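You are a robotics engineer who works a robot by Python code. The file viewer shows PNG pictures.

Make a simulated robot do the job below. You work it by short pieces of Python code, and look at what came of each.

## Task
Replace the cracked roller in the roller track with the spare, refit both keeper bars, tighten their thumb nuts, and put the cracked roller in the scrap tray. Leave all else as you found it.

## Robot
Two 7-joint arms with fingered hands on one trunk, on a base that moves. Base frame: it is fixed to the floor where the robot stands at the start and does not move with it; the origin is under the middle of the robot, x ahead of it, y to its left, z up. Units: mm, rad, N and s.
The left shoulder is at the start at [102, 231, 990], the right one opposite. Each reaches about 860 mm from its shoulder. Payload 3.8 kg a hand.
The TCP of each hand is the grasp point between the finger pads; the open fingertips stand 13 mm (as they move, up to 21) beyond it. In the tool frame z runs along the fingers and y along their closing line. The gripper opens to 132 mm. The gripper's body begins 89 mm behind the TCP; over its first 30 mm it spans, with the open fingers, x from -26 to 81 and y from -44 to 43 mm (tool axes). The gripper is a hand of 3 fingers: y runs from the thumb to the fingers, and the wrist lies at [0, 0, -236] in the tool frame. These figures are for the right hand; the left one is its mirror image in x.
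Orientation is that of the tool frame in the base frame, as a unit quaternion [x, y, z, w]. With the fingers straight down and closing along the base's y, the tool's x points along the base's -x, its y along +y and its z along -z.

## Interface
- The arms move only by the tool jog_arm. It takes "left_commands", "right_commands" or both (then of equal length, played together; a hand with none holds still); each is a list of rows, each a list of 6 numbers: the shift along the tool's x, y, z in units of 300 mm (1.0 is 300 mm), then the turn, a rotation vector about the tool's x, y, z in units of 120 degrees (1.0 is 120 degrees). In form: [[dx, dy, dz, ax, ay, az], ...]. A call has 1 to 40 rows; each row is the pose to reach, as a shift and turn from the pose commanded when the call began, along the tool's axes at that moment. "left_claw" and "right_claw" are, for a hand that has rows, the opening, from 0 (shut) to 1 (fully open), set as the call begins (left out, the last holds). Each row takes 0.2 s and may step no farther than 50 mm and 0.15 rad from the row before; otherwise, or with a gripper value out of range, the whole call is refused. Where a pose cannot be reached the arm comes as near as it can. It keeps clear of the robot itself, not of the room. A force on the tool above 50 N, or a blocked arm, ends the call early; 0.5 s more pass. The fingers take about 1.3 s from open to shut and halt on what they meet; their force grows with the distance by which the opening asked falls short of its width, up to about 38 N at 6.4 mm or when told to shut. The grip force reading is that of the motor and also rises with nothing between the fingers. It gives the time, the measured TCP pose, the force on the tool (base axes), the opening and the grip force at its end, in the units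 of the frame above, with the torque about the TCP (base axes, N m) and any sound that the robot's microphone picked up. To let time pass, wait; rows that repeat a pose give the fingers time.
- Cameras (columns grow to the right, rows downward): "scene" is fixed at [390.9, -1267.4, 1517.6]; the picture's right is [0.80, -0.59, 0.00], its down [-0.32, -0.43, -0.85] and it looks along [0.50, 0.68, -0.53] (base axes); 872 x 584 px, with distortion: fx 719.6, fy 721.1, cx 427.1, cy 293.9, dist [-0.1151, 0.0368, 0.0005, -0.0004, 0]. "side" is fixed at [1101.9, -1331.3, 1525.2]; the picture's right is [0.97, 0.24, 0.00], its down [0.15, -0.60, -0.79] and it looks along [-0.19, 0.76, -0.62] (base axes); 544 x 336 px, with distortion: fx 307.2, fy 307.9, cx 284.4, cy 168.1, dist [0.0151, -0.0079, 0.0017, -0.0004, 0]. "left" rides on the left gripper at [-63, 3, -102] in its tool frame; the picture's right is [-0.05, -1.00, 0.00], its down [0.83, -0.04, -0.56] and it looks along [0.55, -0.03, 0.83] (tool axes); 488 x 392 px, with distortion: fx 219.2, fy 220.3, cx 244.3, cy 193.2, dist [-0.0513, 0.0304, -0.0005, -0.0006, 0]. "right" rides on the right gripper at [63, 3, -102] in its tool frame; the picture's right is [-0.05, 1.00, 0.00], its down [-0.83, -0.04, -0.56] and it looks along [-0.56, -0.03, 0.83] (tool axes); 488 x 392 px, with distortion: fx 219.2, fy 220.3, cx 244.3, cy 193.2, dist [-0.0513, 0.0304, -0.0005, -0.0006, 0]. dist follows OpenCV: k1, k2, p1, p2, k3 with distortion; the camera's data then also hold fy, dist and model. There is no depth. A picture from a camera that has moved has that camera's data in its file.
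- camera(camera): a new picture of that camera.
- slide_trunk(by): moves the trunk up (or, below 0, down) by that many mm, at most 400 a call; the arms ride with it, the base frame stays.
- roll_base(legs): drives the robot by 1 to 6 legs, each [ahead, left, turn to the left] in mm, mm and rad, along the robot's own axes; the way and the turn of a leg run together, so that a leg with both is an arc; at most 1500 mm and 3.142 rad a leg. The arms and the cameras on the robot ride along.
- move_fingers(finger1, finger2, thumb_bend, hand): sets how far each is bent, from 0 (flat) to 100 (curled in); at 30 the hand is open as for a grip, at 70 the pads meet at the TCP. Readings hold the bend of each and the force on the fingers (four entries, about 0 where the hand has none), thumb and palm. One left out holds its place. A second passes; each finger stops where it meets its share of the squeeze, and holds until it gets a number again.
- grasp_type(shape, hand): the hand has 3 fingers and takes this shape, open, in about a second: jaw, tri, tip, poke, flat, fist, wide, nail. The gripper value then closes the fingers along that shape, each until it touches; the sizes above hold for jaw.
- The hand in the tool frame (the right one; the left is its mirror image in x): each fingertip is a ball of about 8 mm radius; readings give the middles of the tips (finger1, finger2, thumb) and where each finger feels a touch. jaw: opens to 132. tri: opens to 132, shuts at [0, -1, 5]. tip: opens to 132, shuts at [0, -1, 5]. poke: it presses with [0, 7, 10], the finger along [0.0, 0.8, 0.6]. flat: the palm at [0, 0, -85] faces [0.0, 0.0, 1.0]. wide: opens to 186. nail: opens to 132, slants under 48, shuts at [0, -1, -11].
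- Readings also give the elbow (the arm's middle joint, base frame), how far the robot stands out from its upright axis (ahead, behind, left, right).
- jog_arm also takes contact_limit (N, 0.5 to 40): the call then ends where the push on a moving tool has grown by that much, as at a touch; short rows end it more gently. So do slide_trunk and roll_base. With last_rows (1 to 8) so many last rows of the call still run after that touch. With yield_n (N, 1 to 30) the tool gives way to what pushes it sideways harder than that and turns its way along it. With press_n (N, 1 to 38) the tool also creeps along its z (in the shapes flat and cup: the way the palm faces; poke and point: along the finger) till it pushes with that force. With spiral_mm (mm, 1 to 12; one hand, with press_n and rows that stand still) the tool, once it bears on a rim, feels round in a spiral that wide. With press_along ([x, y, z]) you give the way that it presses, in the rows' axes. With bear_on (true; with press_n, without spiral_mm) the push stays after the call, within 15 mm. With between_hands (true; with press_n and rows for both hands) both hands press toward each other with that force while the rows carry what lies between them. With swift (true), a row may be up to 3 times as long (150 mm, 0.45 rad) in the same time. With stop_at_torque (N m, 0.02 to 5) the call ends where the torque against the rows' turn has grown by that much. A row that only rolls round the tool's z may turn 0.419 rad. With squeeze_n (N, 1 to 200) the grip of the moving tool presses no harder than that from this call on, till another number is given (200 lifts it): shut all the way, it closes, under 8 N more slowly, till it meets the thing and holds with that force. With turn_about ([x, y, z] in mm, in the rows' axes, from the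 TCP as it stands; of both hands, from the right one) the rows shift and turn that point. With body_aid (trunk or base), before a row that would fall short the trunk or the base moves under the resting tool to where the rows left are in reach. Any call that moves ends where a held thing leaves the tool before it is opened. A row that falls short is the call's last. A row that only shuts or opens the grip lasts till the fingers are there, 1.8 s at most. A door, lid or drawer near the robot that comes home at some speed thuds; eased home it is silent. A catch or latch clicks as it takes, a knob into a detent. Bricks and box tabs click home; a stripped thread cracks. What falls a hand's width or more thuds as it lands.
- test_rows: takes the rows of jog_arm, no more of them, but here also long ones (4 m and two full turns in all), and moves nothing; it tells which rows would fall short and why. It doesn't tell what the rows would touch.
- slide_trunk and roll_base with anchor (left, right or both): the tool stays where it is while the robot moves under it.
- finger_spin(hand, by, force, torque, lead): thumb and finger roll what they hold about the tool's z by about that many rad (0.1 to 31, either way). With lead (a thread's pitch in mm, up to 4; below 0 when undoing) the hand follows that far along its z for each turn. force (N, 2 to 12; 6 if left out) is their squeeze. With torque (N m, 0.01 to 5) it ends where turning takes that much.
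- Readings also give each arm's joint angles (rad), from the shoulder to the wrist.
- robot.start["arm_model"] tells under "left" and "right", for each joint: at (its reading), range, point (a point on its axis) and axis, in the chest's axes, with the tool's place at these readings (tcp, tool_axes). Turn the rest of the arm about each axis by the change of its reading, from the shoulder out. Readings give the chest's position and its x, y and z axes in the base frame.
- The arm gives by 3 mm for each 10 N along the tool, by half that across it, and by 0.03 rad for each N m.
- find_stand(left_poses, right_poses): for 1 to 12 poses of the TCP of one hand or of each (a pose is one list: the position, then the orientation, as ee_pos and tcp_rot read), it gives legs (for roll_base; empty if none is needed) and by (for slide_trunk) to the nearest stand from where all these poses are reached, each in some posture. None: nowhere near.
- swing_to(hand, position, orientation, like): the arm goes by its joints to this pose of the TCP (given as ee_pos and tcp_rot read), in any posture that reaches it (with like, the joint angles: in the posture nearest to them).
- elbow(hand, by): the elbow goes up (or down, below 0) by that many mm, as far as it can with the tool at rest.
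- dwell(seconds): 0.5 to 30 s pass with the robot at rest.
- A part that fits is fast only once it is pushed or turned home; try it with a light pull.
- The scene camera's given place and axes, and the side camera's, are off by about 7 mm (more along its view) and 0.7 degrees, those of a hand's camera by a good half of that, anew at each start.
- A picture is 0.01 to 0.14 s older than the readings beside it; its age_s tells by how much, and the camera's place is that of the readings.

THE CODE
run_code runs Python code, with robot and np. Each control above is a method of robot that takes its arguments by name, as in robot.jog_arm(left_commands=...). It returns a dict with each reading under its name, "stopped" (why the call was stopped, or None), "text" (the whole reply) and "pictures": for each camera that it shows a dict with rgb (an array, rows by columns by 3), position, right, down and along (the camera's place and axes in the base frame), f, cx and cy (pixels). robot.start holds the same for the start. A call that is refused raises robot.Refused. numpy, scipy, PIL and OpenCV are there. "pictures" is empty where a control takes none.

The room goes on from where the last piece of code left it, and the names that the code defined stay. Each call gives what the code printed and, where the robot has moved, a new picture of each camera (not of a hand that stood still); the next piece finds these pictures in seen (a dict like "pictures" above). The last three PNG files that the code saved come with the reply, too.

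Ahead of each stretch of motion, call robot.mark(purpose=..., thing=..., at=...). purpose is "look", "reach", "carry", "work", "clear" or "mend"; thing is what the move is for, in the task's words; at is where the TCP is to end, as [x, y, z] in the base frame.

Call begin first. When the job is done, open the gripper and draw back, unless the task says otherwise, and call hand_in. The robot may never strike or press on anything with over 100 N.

Request:
begin()

```text
The code runs in /workdir/runs/start0.
clock: 0.0
left_ee_pos: [502.9, 74.4, 1123.5]
left_tcp_rot: [-0.001, 1.0, 0.001, 0.0]
left_ft_force: [0.0, -1.6, 0.9]
left_moment: [0.01, 0.05, -0.01]
left_width: 132.1
left_gripper_force: 0.1
left_shape: jaw
left_bend: [30.0, 30.0, 30.0]
left_finger forces: [0.0, 0.0, 0.1, 0.1, 0.1, 0.0]
left_fingertips: [[-12.3, 74.0, 5.3], [12.8, 73.8, 4.9], [0.2, -74.8, 4.0]]
left_joint angles: [2.944, 0.81, -1.613, 1.035, -0.904, 2.011, -0.635]
left_elbow: [328.9, 270.9, 1219.0]
right_ee_pos: [516.5, -362.9, 1054.5]
right_tcp_rot: [0.0, 1.0, -0.001, 0.0]
right_ft_force: [0.2, -0.2, 1.0]
right_moment: [0.03, 0.0, -0.02]
right_width: 131.9
right_gripper_force: 0.1
right_shape: jaw
right_bend: [30.0, 30.0, 30.0]
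right_finger forces: [0.1, 0.0, 0.0, 0.0, 0.0, 0.0]
right_fingertips: [[12.7, 74.0, 4.9], [-11.9, 74.5, 4.7], [-0.2, -75.0, 4.3]]
right_joint angles: [2.896, 1.454, -1.777, 1.309, -1.136, 2.011, 2.033]
right_elbow: [266.4, -458.6, 1155.3]
trunk travel left (down, up): [-268.0, 214.0]
robot x, y, heading: [-1.2, -0.5, 0.002]
stands out: [590.0, 295.0, 342.0, 527.0]
chest position: [59.2, 0.2, 972.2]
chest axes: [[0.8257, 0.0, -0.5641], [0.0, 1.0, 0.0], [0.5641, 0.0, 0.8257]]
at 0 s; pictures: scene, right, left, side
```

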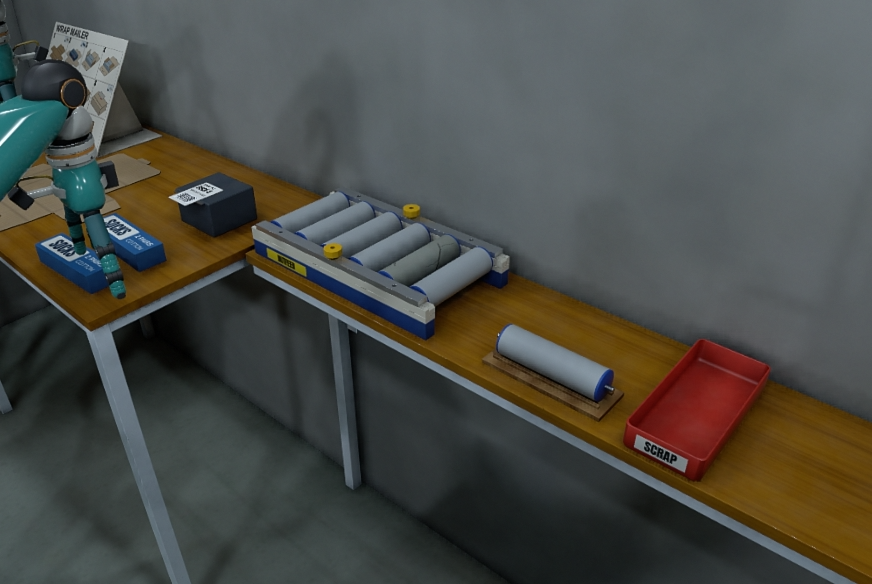

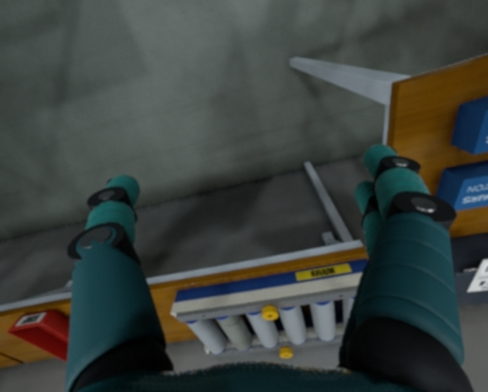

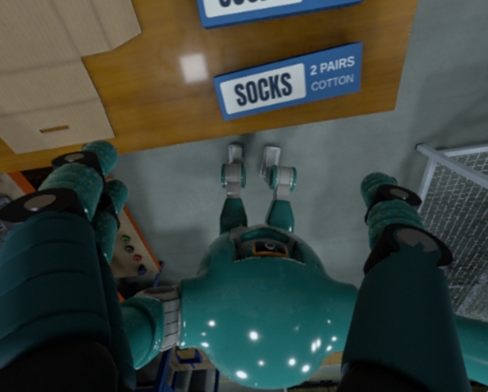

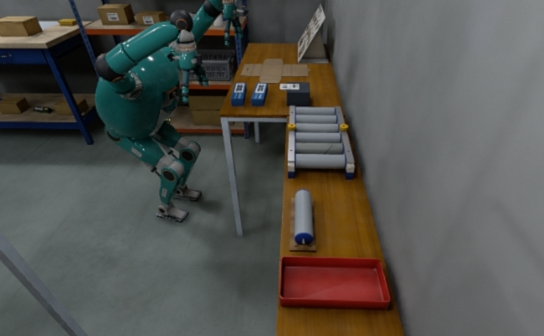

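```python
import numpy as np, cv2, json
from PIL import Image
S=robot.start
print(S.keys())
for k,v in S['pictures'].items():
    print(k,{kk:(vv if kk!='rgb' else vv.shape) for kk,vv in v.items()})
print(S['arm_model'])
def crop(pic,box,s,name):
    im=Image.fromarray(pic['rgb'] if isinstance(pic,dict) else pic).crop(box)
    im=im.resize((int(im.width*s),int(im.height*s)),Image.BICUBIC)
    im.save(name)
crop(S['pictures']['scene'],(230,170,530,350),4.5,'a.png')
crop(S['pictures']['scene'],(460,300,790,500),4,'b.png')
crop(S['pictures']['side'],(260,90,410,320),5,'c.png')
```

```text
dict_keys(['stopped', 'text', 'clock', 'left_ee_pos', 'left_tcp_rot', 'left_ft_force', 'left_moment', 'left_width', 'left_gripper_force', 'left_shape', 'left_bend', 'left_finger forces', 'left_fingertips', 'left_joint angles', 'left_elbow', 'right_ee_pos', 'right_tcp_rot', 'right_ft_force', 'right_moment', 'right_width', 'right_gripper_force', 'right_shape', 'right_bend', 'right_finger forces', 'right_fingertips', 'right_joint angles', 'right_elbow', 'trunk travel left (down, up)', 'robot x, y, heading', 'stands out', 'chest position', 'chest axes', 'pictures', 'arm_model'])
scene {'position': array([  390.9, -1267.4,  1517.6]), 'right': array([ 0.8042, -0.5944,  0.    ]), 'down': array([-0.3171, -0.429 , -0.8458]), 'along': array([ 0.5027,  0.6802, -0.5335]), 'f': 719.6, 'cx': 427.1, 'cy': 293.9, 'fy': 721.1, 'dist': array([-0.1151,  0.0368,  0.0005, -0.0004,  0.    ]), 'model': 'radial', 'age_s': 0.132, 'rgb': (584, 872, 3)}
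right {'position': array([ 453.6, -358.2, 1156.5]), 'right': array([0.0533, 0.9985, 0.0021]), 'down': array([ 0.829 , -0.0454,  0.5573]), 'along': array([ 0.5567, -0.028 , -0.8303]), 'f': 219.2, 'cx': 244.3, 'cy': 193.2, 'fy': 220.3, 'dist': array([-0.0513,  0.0304, -0.0005, -0.0006,  0.    ]), 'model': 'radial', 'age_s': 0.11, 'rgb': (392, 488, 3)}
left {'position': array([ 566.2,   78.4, 1227. ]), 'right': array([ 5.280e-02, -9.986e-01,  7.000e-04]), 'down': array([-0.8305, -0.0435,  0.5553]), 'along': array([-0.5545, -0.03  , -0.8316]), 'f': 219.2, 'cx': 244.3, 'cy': 193.2, 'fy': 220.3, 'dist': array([-0.0513,  0.0304, -0.0005, -0.0006,  0.    ]), 'model': 'radial', 'age_s': 0.115, 'rgb': (392, 488, 3)}
side {'position': array([ 1101.9, -1331.3,  1525.2]), 'right': array([0.9704, 0.2416, 0.    ]), 'down': array([ 0.1488, -0.5976, -0.7879]), 'along': array([-0.1903,  0.7645, -0.6159]), 'f': 307.2, 'cx': 284.4, 'cy': 168.1, 'fy': 307.9, 'dist': array([ 0.0151, -0.0079,  0.0017, -0.0004,  0.    ]), 'model': 'radial', 'age_s': 0.121, 'rgb': (336, 544, 3)}
{'left': {'at': [2.94489, 0.80896, -1.61268, 1.03568, -0.90373, 2.00992, -0.63582], 'range': [[-1.15192, 2.96706], [-0.40143, 2.56563], [-2.56563, 2.56563], [0.03491, 2.51327], [-2.86234, 2.86234], [-2.00713, 2.00713], [-3.00197, 3.00197]], 'point': [[20.0, 173.9, 0.0], [24.0, 231.0, 38.6], [40.5, 251.5, 131.7], [83.0, 270.7, 354.4], [104.8, 221.5, 438.4], [146.1, 74.1, 570.8], [177.1, 74.1, 525.4]], 'axis': [[0.0, -0.9553, -0.2955], [-0.9807, -0.0578, 0.1867], [-0.1707, -0.2125, -0.9622], [0.9759, 0.0986, -0.1949], [-0.2043, 0.7279, -0.6545], [0.6645, 0.5941, 0.4533], [-0.5638, 0.0003, 0.8259]], 'slides': [False, False, False, False, False, False, False], 'tcp': [279.4, 74.1, 375.6], 'tool_axes': [[-0.8259, -0.0004, -0.5638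], [-0.0001, 1.0, -0.0005], [0.5638, -0.0003, -0.8259]]}, 'right': {'at': [2.89533, 1.45316, -1.77692, 1.30917, -1.13673, 2.00992, 2.03418], 'range': [[-1.15192, 2.96706], [-0.40143, 2.56563], [-2.56563, 2.56563], [0.03491, 2.51327], [-2.86234, 2.86234], [-2.00713, 2.00713], [-3.00197, 3.00197]], 'point': [[20.0, -173.9, 0.0], [25.0, -231.0, 38.4], [34.5, -304.3, 100.9], [69.2, -456.7, 266.3], [109.6, -444.7, 356.6], [196.2, -362.9, 520.2], [227.3, -362.9, 474.8]], 'axis': [[0.0, -0.9553, 0.2955], [0.9698, -0.072, -0.2329], [0.0989, -0.757, 0.6459], [-0.9037, 0.2035, 0.3768], [0.4281, 0.4039, 0.8085], [-0.369, 0.8947, -0.2517], [0.5647, 0.0007, -0.8253]], 'slides': [False, False, False, False, False, False, False], 'tcp': [329.7, -362.7, 325.2], 'tool_axes': [[-0.8253, 0.0004, -0.5647], [-0.0001, 1.0, 0.0008], [0.5647, 0.0007, -0.8253]]}}
at 0 s; pictures: a.png, b.png, c.png
```

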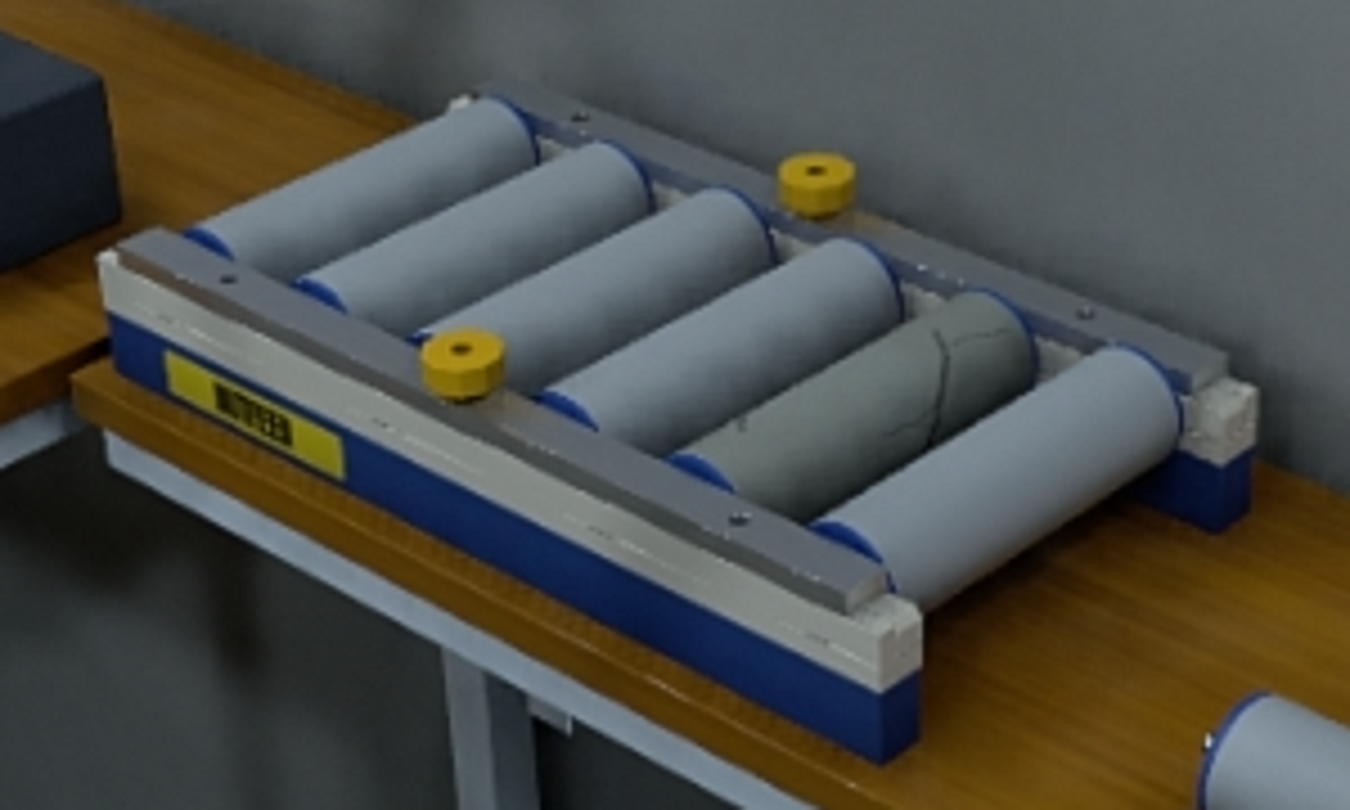

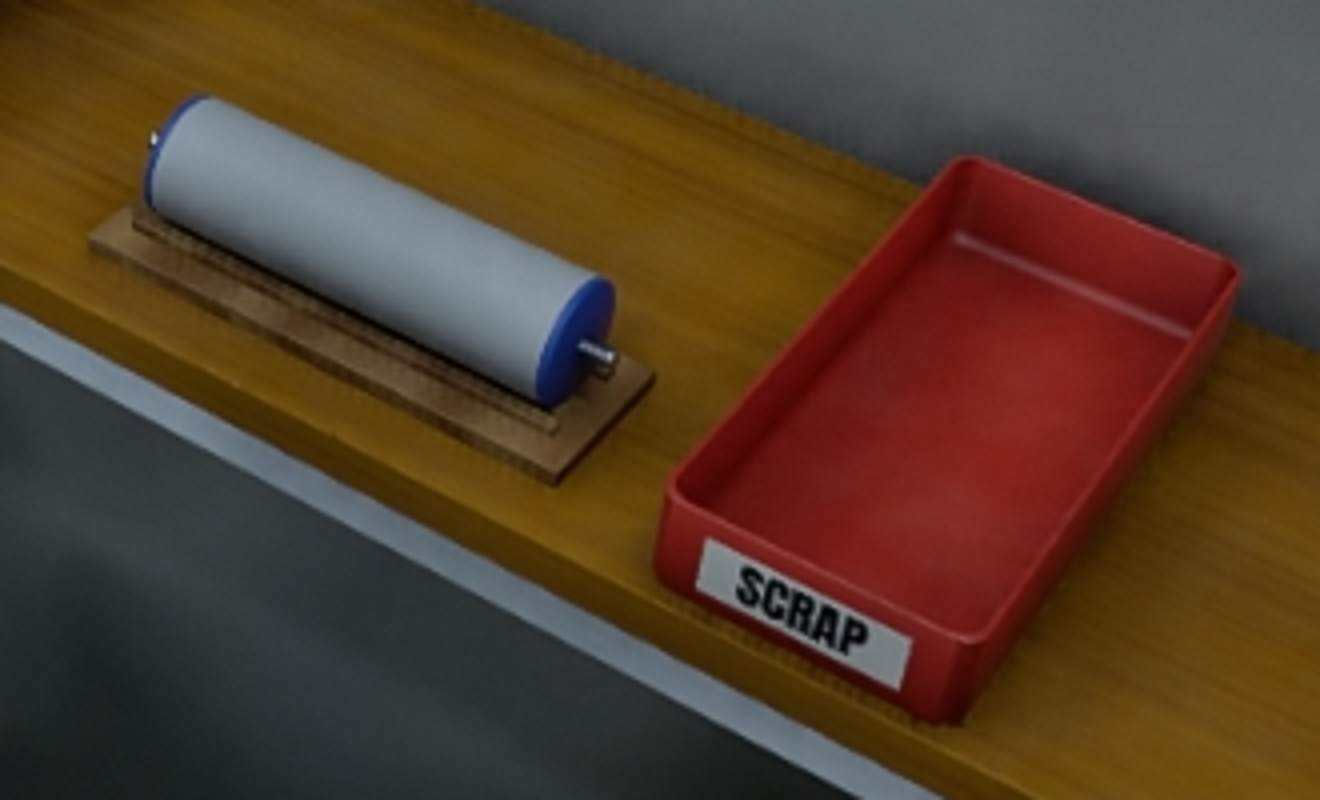

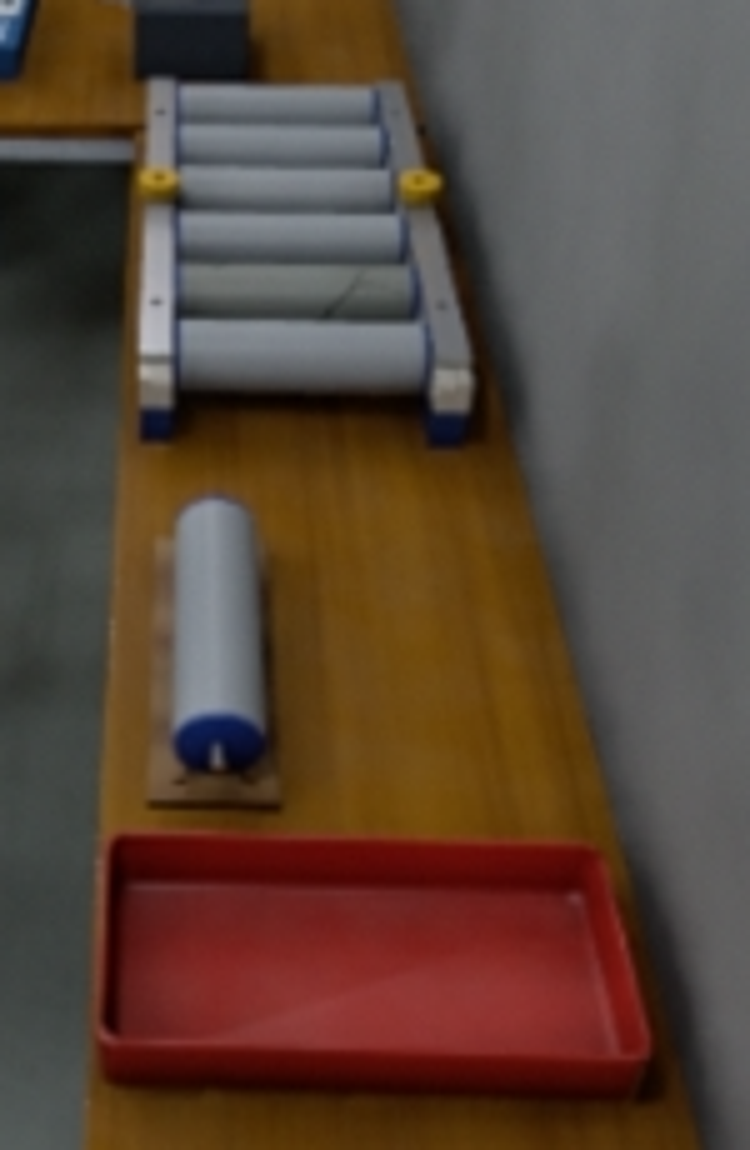

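```python
from scipy.spatial.transform import Rotation as Rot
def K(p): return np.array([[p['f'],0,p['cx']],[0,p['fy'],p['cy']],[0,0,1.]])
def Rc(p): return np.array([p['right'],p['down'],p['along']]).T
def ray(p,uv):
    n=cv2.undistortPointsIter(np.array([[uv]],float),K(p),np.array(p['dist'],float),None,None,(cv2.TERM_CRITERIA_COUNT|cv2.TERM_CRITERIA_EPS,50,1e-9))[0,0]
    d=Rc(p)@np.array([n[0],n[1],1.]); return np.array(p['position'],float),d/np.linalg.norm(d)
def proj(p,X):
    X=np.atleast_2d(np.array(X,float)); c=(X-p['position'])@Rc(p)
    uv,_=cv2.projectPoints(c,np.zeros(3),np.zeros(3),K(p),np.array(p['dist'],float))
    return uv[:,0,:]
def tri(*obs):
    A=np.zeros((3,3));b=np.zeros(3);rs=[]
    for p,uv in obs:
        o,d=ray(p,uv);M=np.eye(3)-np.outer(d,d);A+=M;b+=M@o;rs.append((o,M))
    X=np.linalg.solve(A,b)
    return X,[float(np.linalg.norm(M@(X-o))) for o,M in rs]
def onz(p,uv,z):
    o,d=ray(p,uv);return o+d*(z-o[2])/d[2]
np.set_printoptions(precision=1,suppress=True,linewidth=150)
sc=S['pictures']['scene'];sd=S['pictures']['side'];r0=S['pictures']['right']
def A(x,y):return (230+(x+.5)/4.5-.5,170+(y+.5)/4.5-.5)
def B(x,y):return (460+(x+.5)/4-.5,300+(y+.5)/4-.5)
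def C(x,y):return (260+(x+.5)/5-.5,90+(y+.5)/5-.5)
pts={'nutN':(A(462,348),C(158,179)),'nutF':(A(816,170),C(420,180)),
'holeN_R':(A(739,518),C(156,301)),'holeN_L':(A(228,278),C(160,111)),'holeF_R':(A(1086,313),C(441,304)),'holeF_L':(A(580,118),C(395,112)),
'footN':(A(882,765),C(142,440)),'footF':(A(1250,517),C(464,446)),
'spare pin':(B(612,361),C(217,765)),'board c':(B(556,482),C(149,804)),'board c2':(B(656,376),C(280,806)),
'tray1':(B(668,488),C(110,838)),'tray2':(B(966,157),C(600,846)),'tray3':(B(1240,268),C(648,1055)),'tray4':(B(968,643),C(102,1040))}
for k,(a,c) in pts.items():
    X,e=tri((sc,a),(sd,c));print(k,X,np.round(e,1))
crop(r0,(150,240,400,392),5,'a.png')
crop(sd,(70,0,350,260),4,'b.png')
```

```text
nutN [ 883.2 -342.6  946.6] [7.5 7.5]
nutF [1074.5 -296.5  946.4] [7.4 7.4]
holeN_R [ 913.3 -477.8  930.3] [6.9 6.9]
holeN_L [ 853.7 -206.9  929.4] [6.5 6.5]
holeF_R [1103.5 -434.1  930.8] [7.3 7.3]
holeF_L [1043.2 -163.8  930.4] [6.4 6.4]
footN [ 921.1 -549.9  865.3] [6.2 6.2]
footF [1132.7 -501.1  863.2] [6.1 6.1]
spare pin [1027.2 -828.2  897.8] [7.1 7.1]
board c [ 994.4 -838.4  869.1] [7.4 7.4]
board c2 [1060.8 -824.2  871.1] [7.7 7.7]
tray1 [ 986.5 -887.1  904.9] [8.4 8.4]
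tray2 [1215.6 -834.2  903.1] [7.5 7.5]
tray3 [1235.2 -937.   905.4] [8.5 8.5]
tray4 [1008.5 -985.7  902.9] [8.3 8.3]
at 0 s; pictures: a.png, b.png
```

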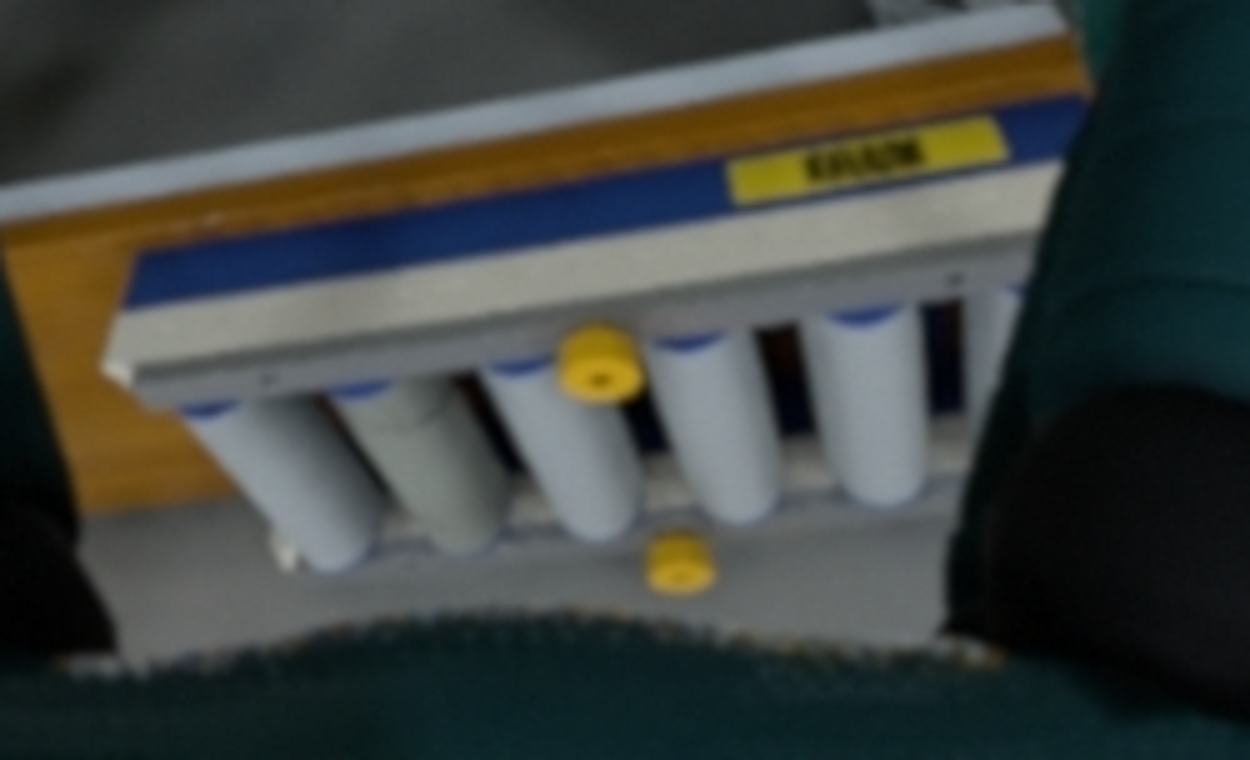

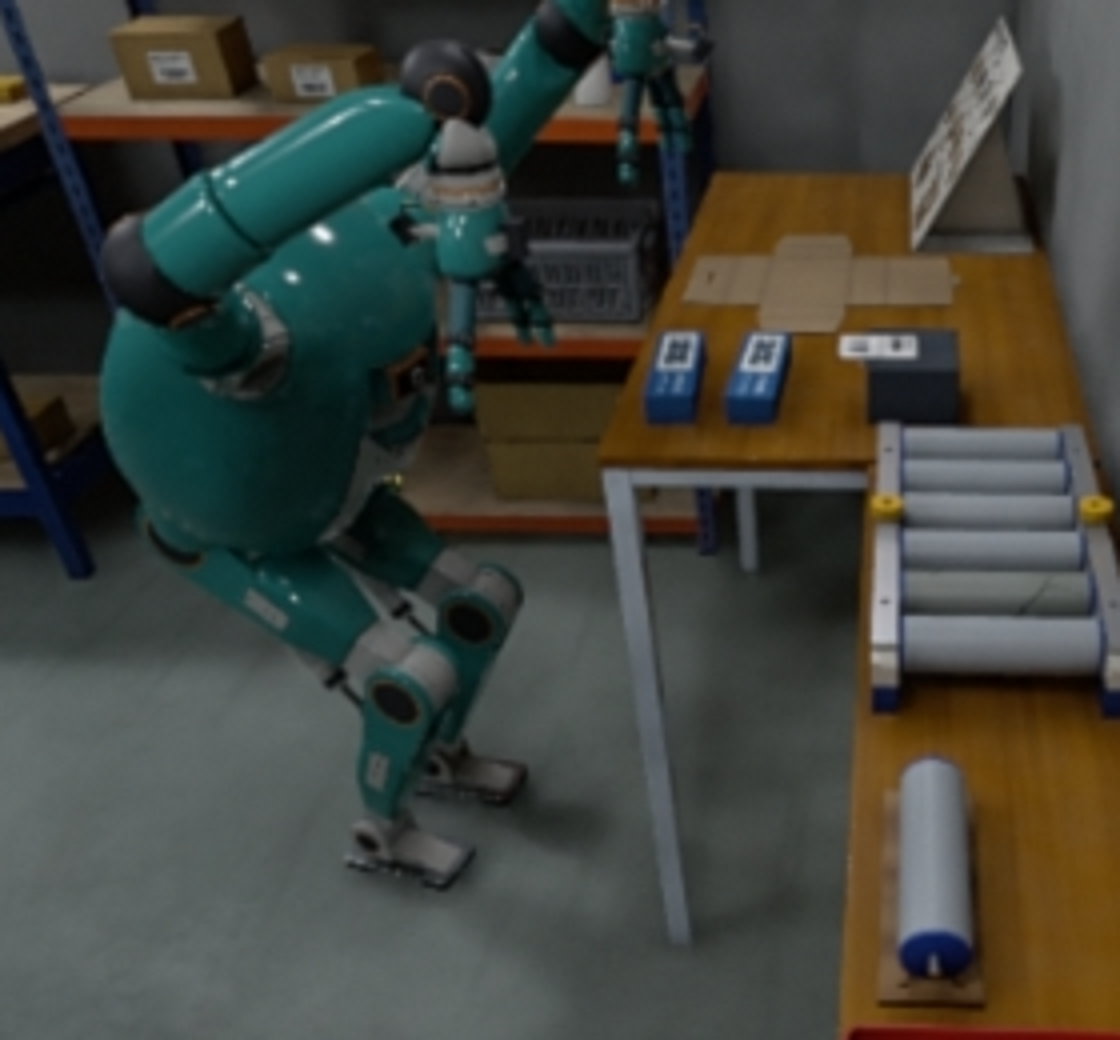

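```python
def enh(pic,box,s,name,g=0.6):
    a=(255*(pic['rgb']/255.)**g).astype(np.uint8);crop(a,box,s,name)
enh(sc,(0,0,872,584),1.7,'a.png',0.55)
enh(sd,(0,0,544,336),2.7,'b.png',0.55)
enh(r0,(0,0,488,392),2.7,'c.png',0.6)
```

```text
at 0 s; pictures: a.png, b.png, c.png
```

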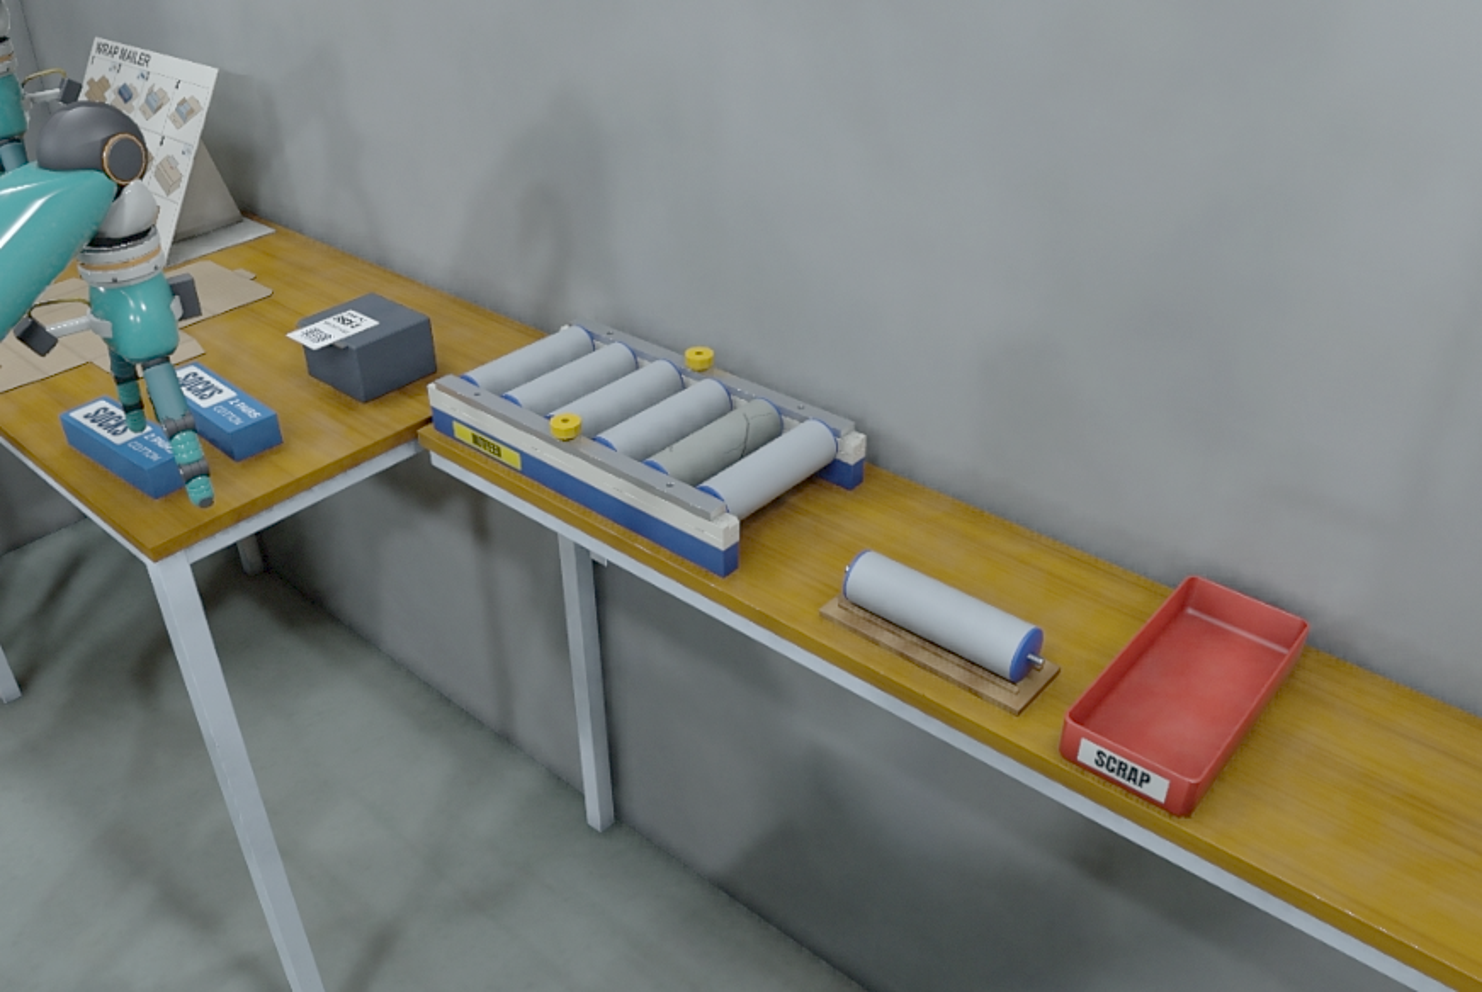

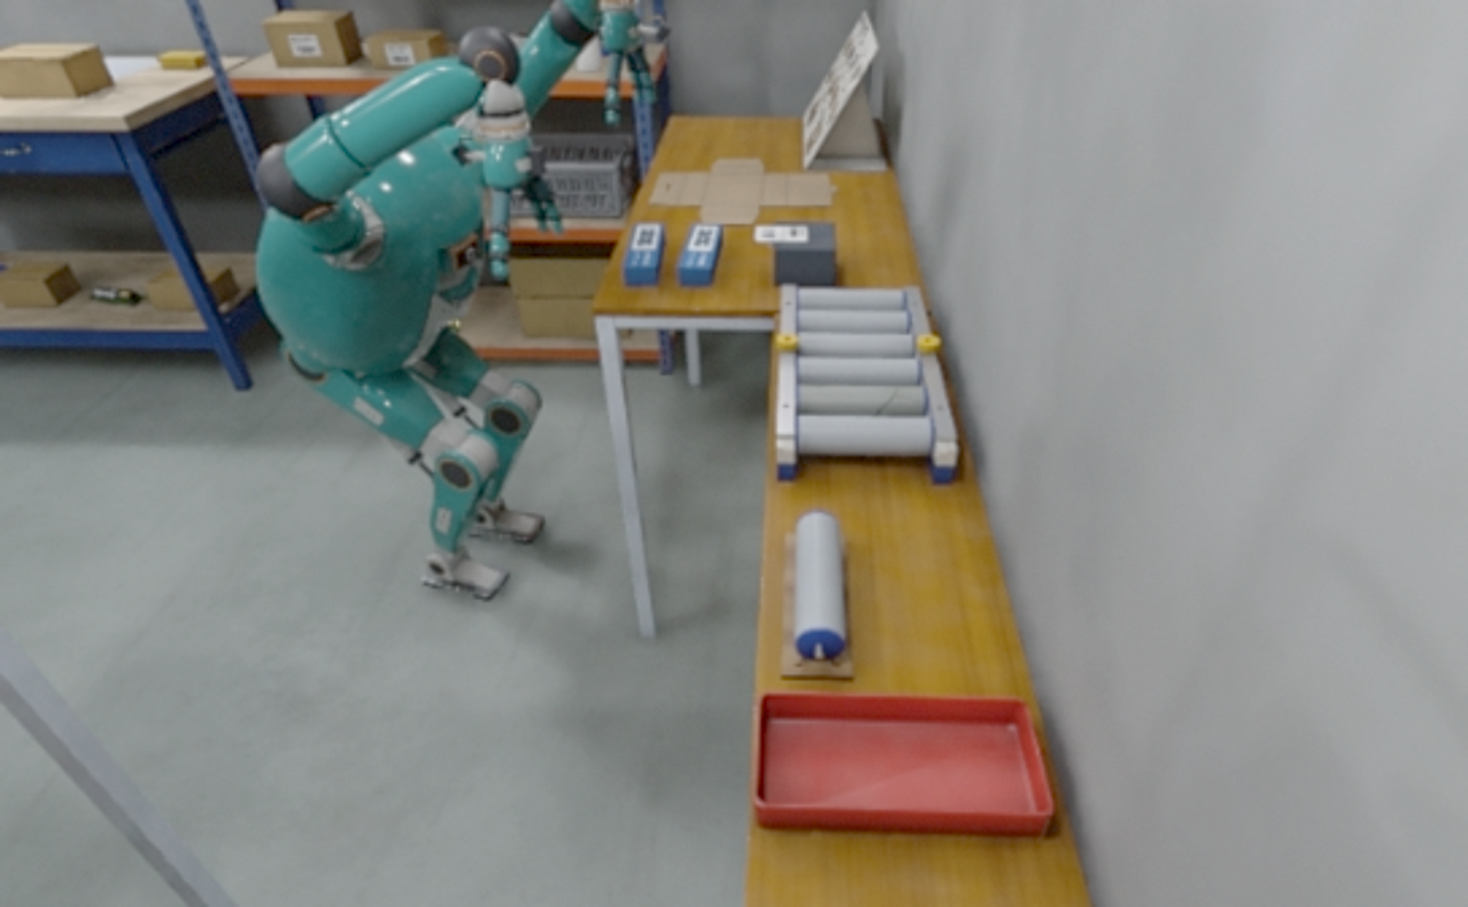

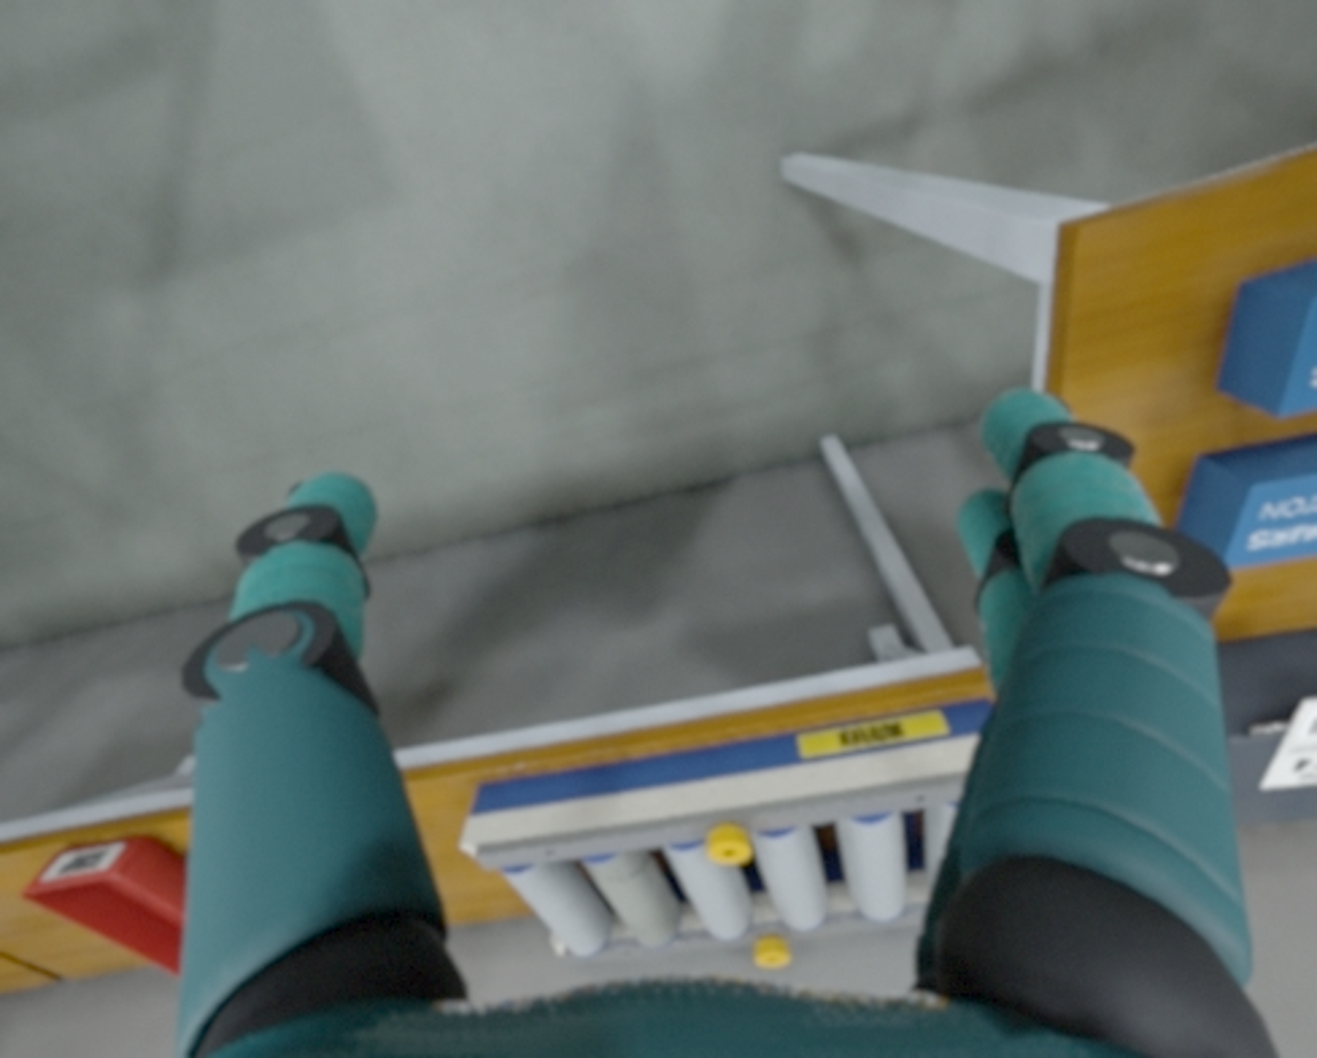

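```python
def R0(x,y):return (150+(x+.5)/5-.5,240+(y+.5)/5-.5)
def E(x,y):return ((x+.5)/1.7-.5,(y+.5)/1.7-.5)
def F(x,y):return ((x+.5)/2.7-.5,(y+.5)/2.7-.5)
def tooltips(r,h):
    R=Rot.from_quat(r[h+'_tcp_rot']);return np.array(r[h+'_ee_pos'])+R.apply(np.array(r[h+'_fingertips']))
tp=tooltips(S,'right');tl=tooltips(S,'left')
def draw(pic,Xs,box,s,name,g=0.7,col=(255,0,0),lines=()):
    a=(255*(pic['rgb']/255.)**g).astype(np.uint8)
    im=np.array(Image.fromarray(a).crop(box).resize((int((box[2]-box[0])*s),int((box[3]-box[1])*s)),Image.BICUBIC))
    f=lambda uv:(int(round((uv[0]-box[0]+.5)*s-.5)),int(round((uv[1]-box[1]+.5)*s-.5)))
    if len(Xs):
        for uv in proj(pic,Xs): cv2.drawMarker(im,f(uv),col,cv2.MARKER_CROSS,9,1)
    for L in lines:
        cv2.polylines(im,[np.array([f(uv) for uv in proj(pic,L)])],False,(0,255,0),1,cv2.LINE_AA)
    Image.fromarray(im).save(name)
draw(sc,tp,(30,190,190,340),7,'a.png')
draw(sd,np.vstack([tp,tl]),(160,0,300,130),8,'b.png')
draw(r0,tp,(0,0,488,392),2.7,'c.png')
```

```text
at 0 s; pictures: a.png, b.png, c.png
```

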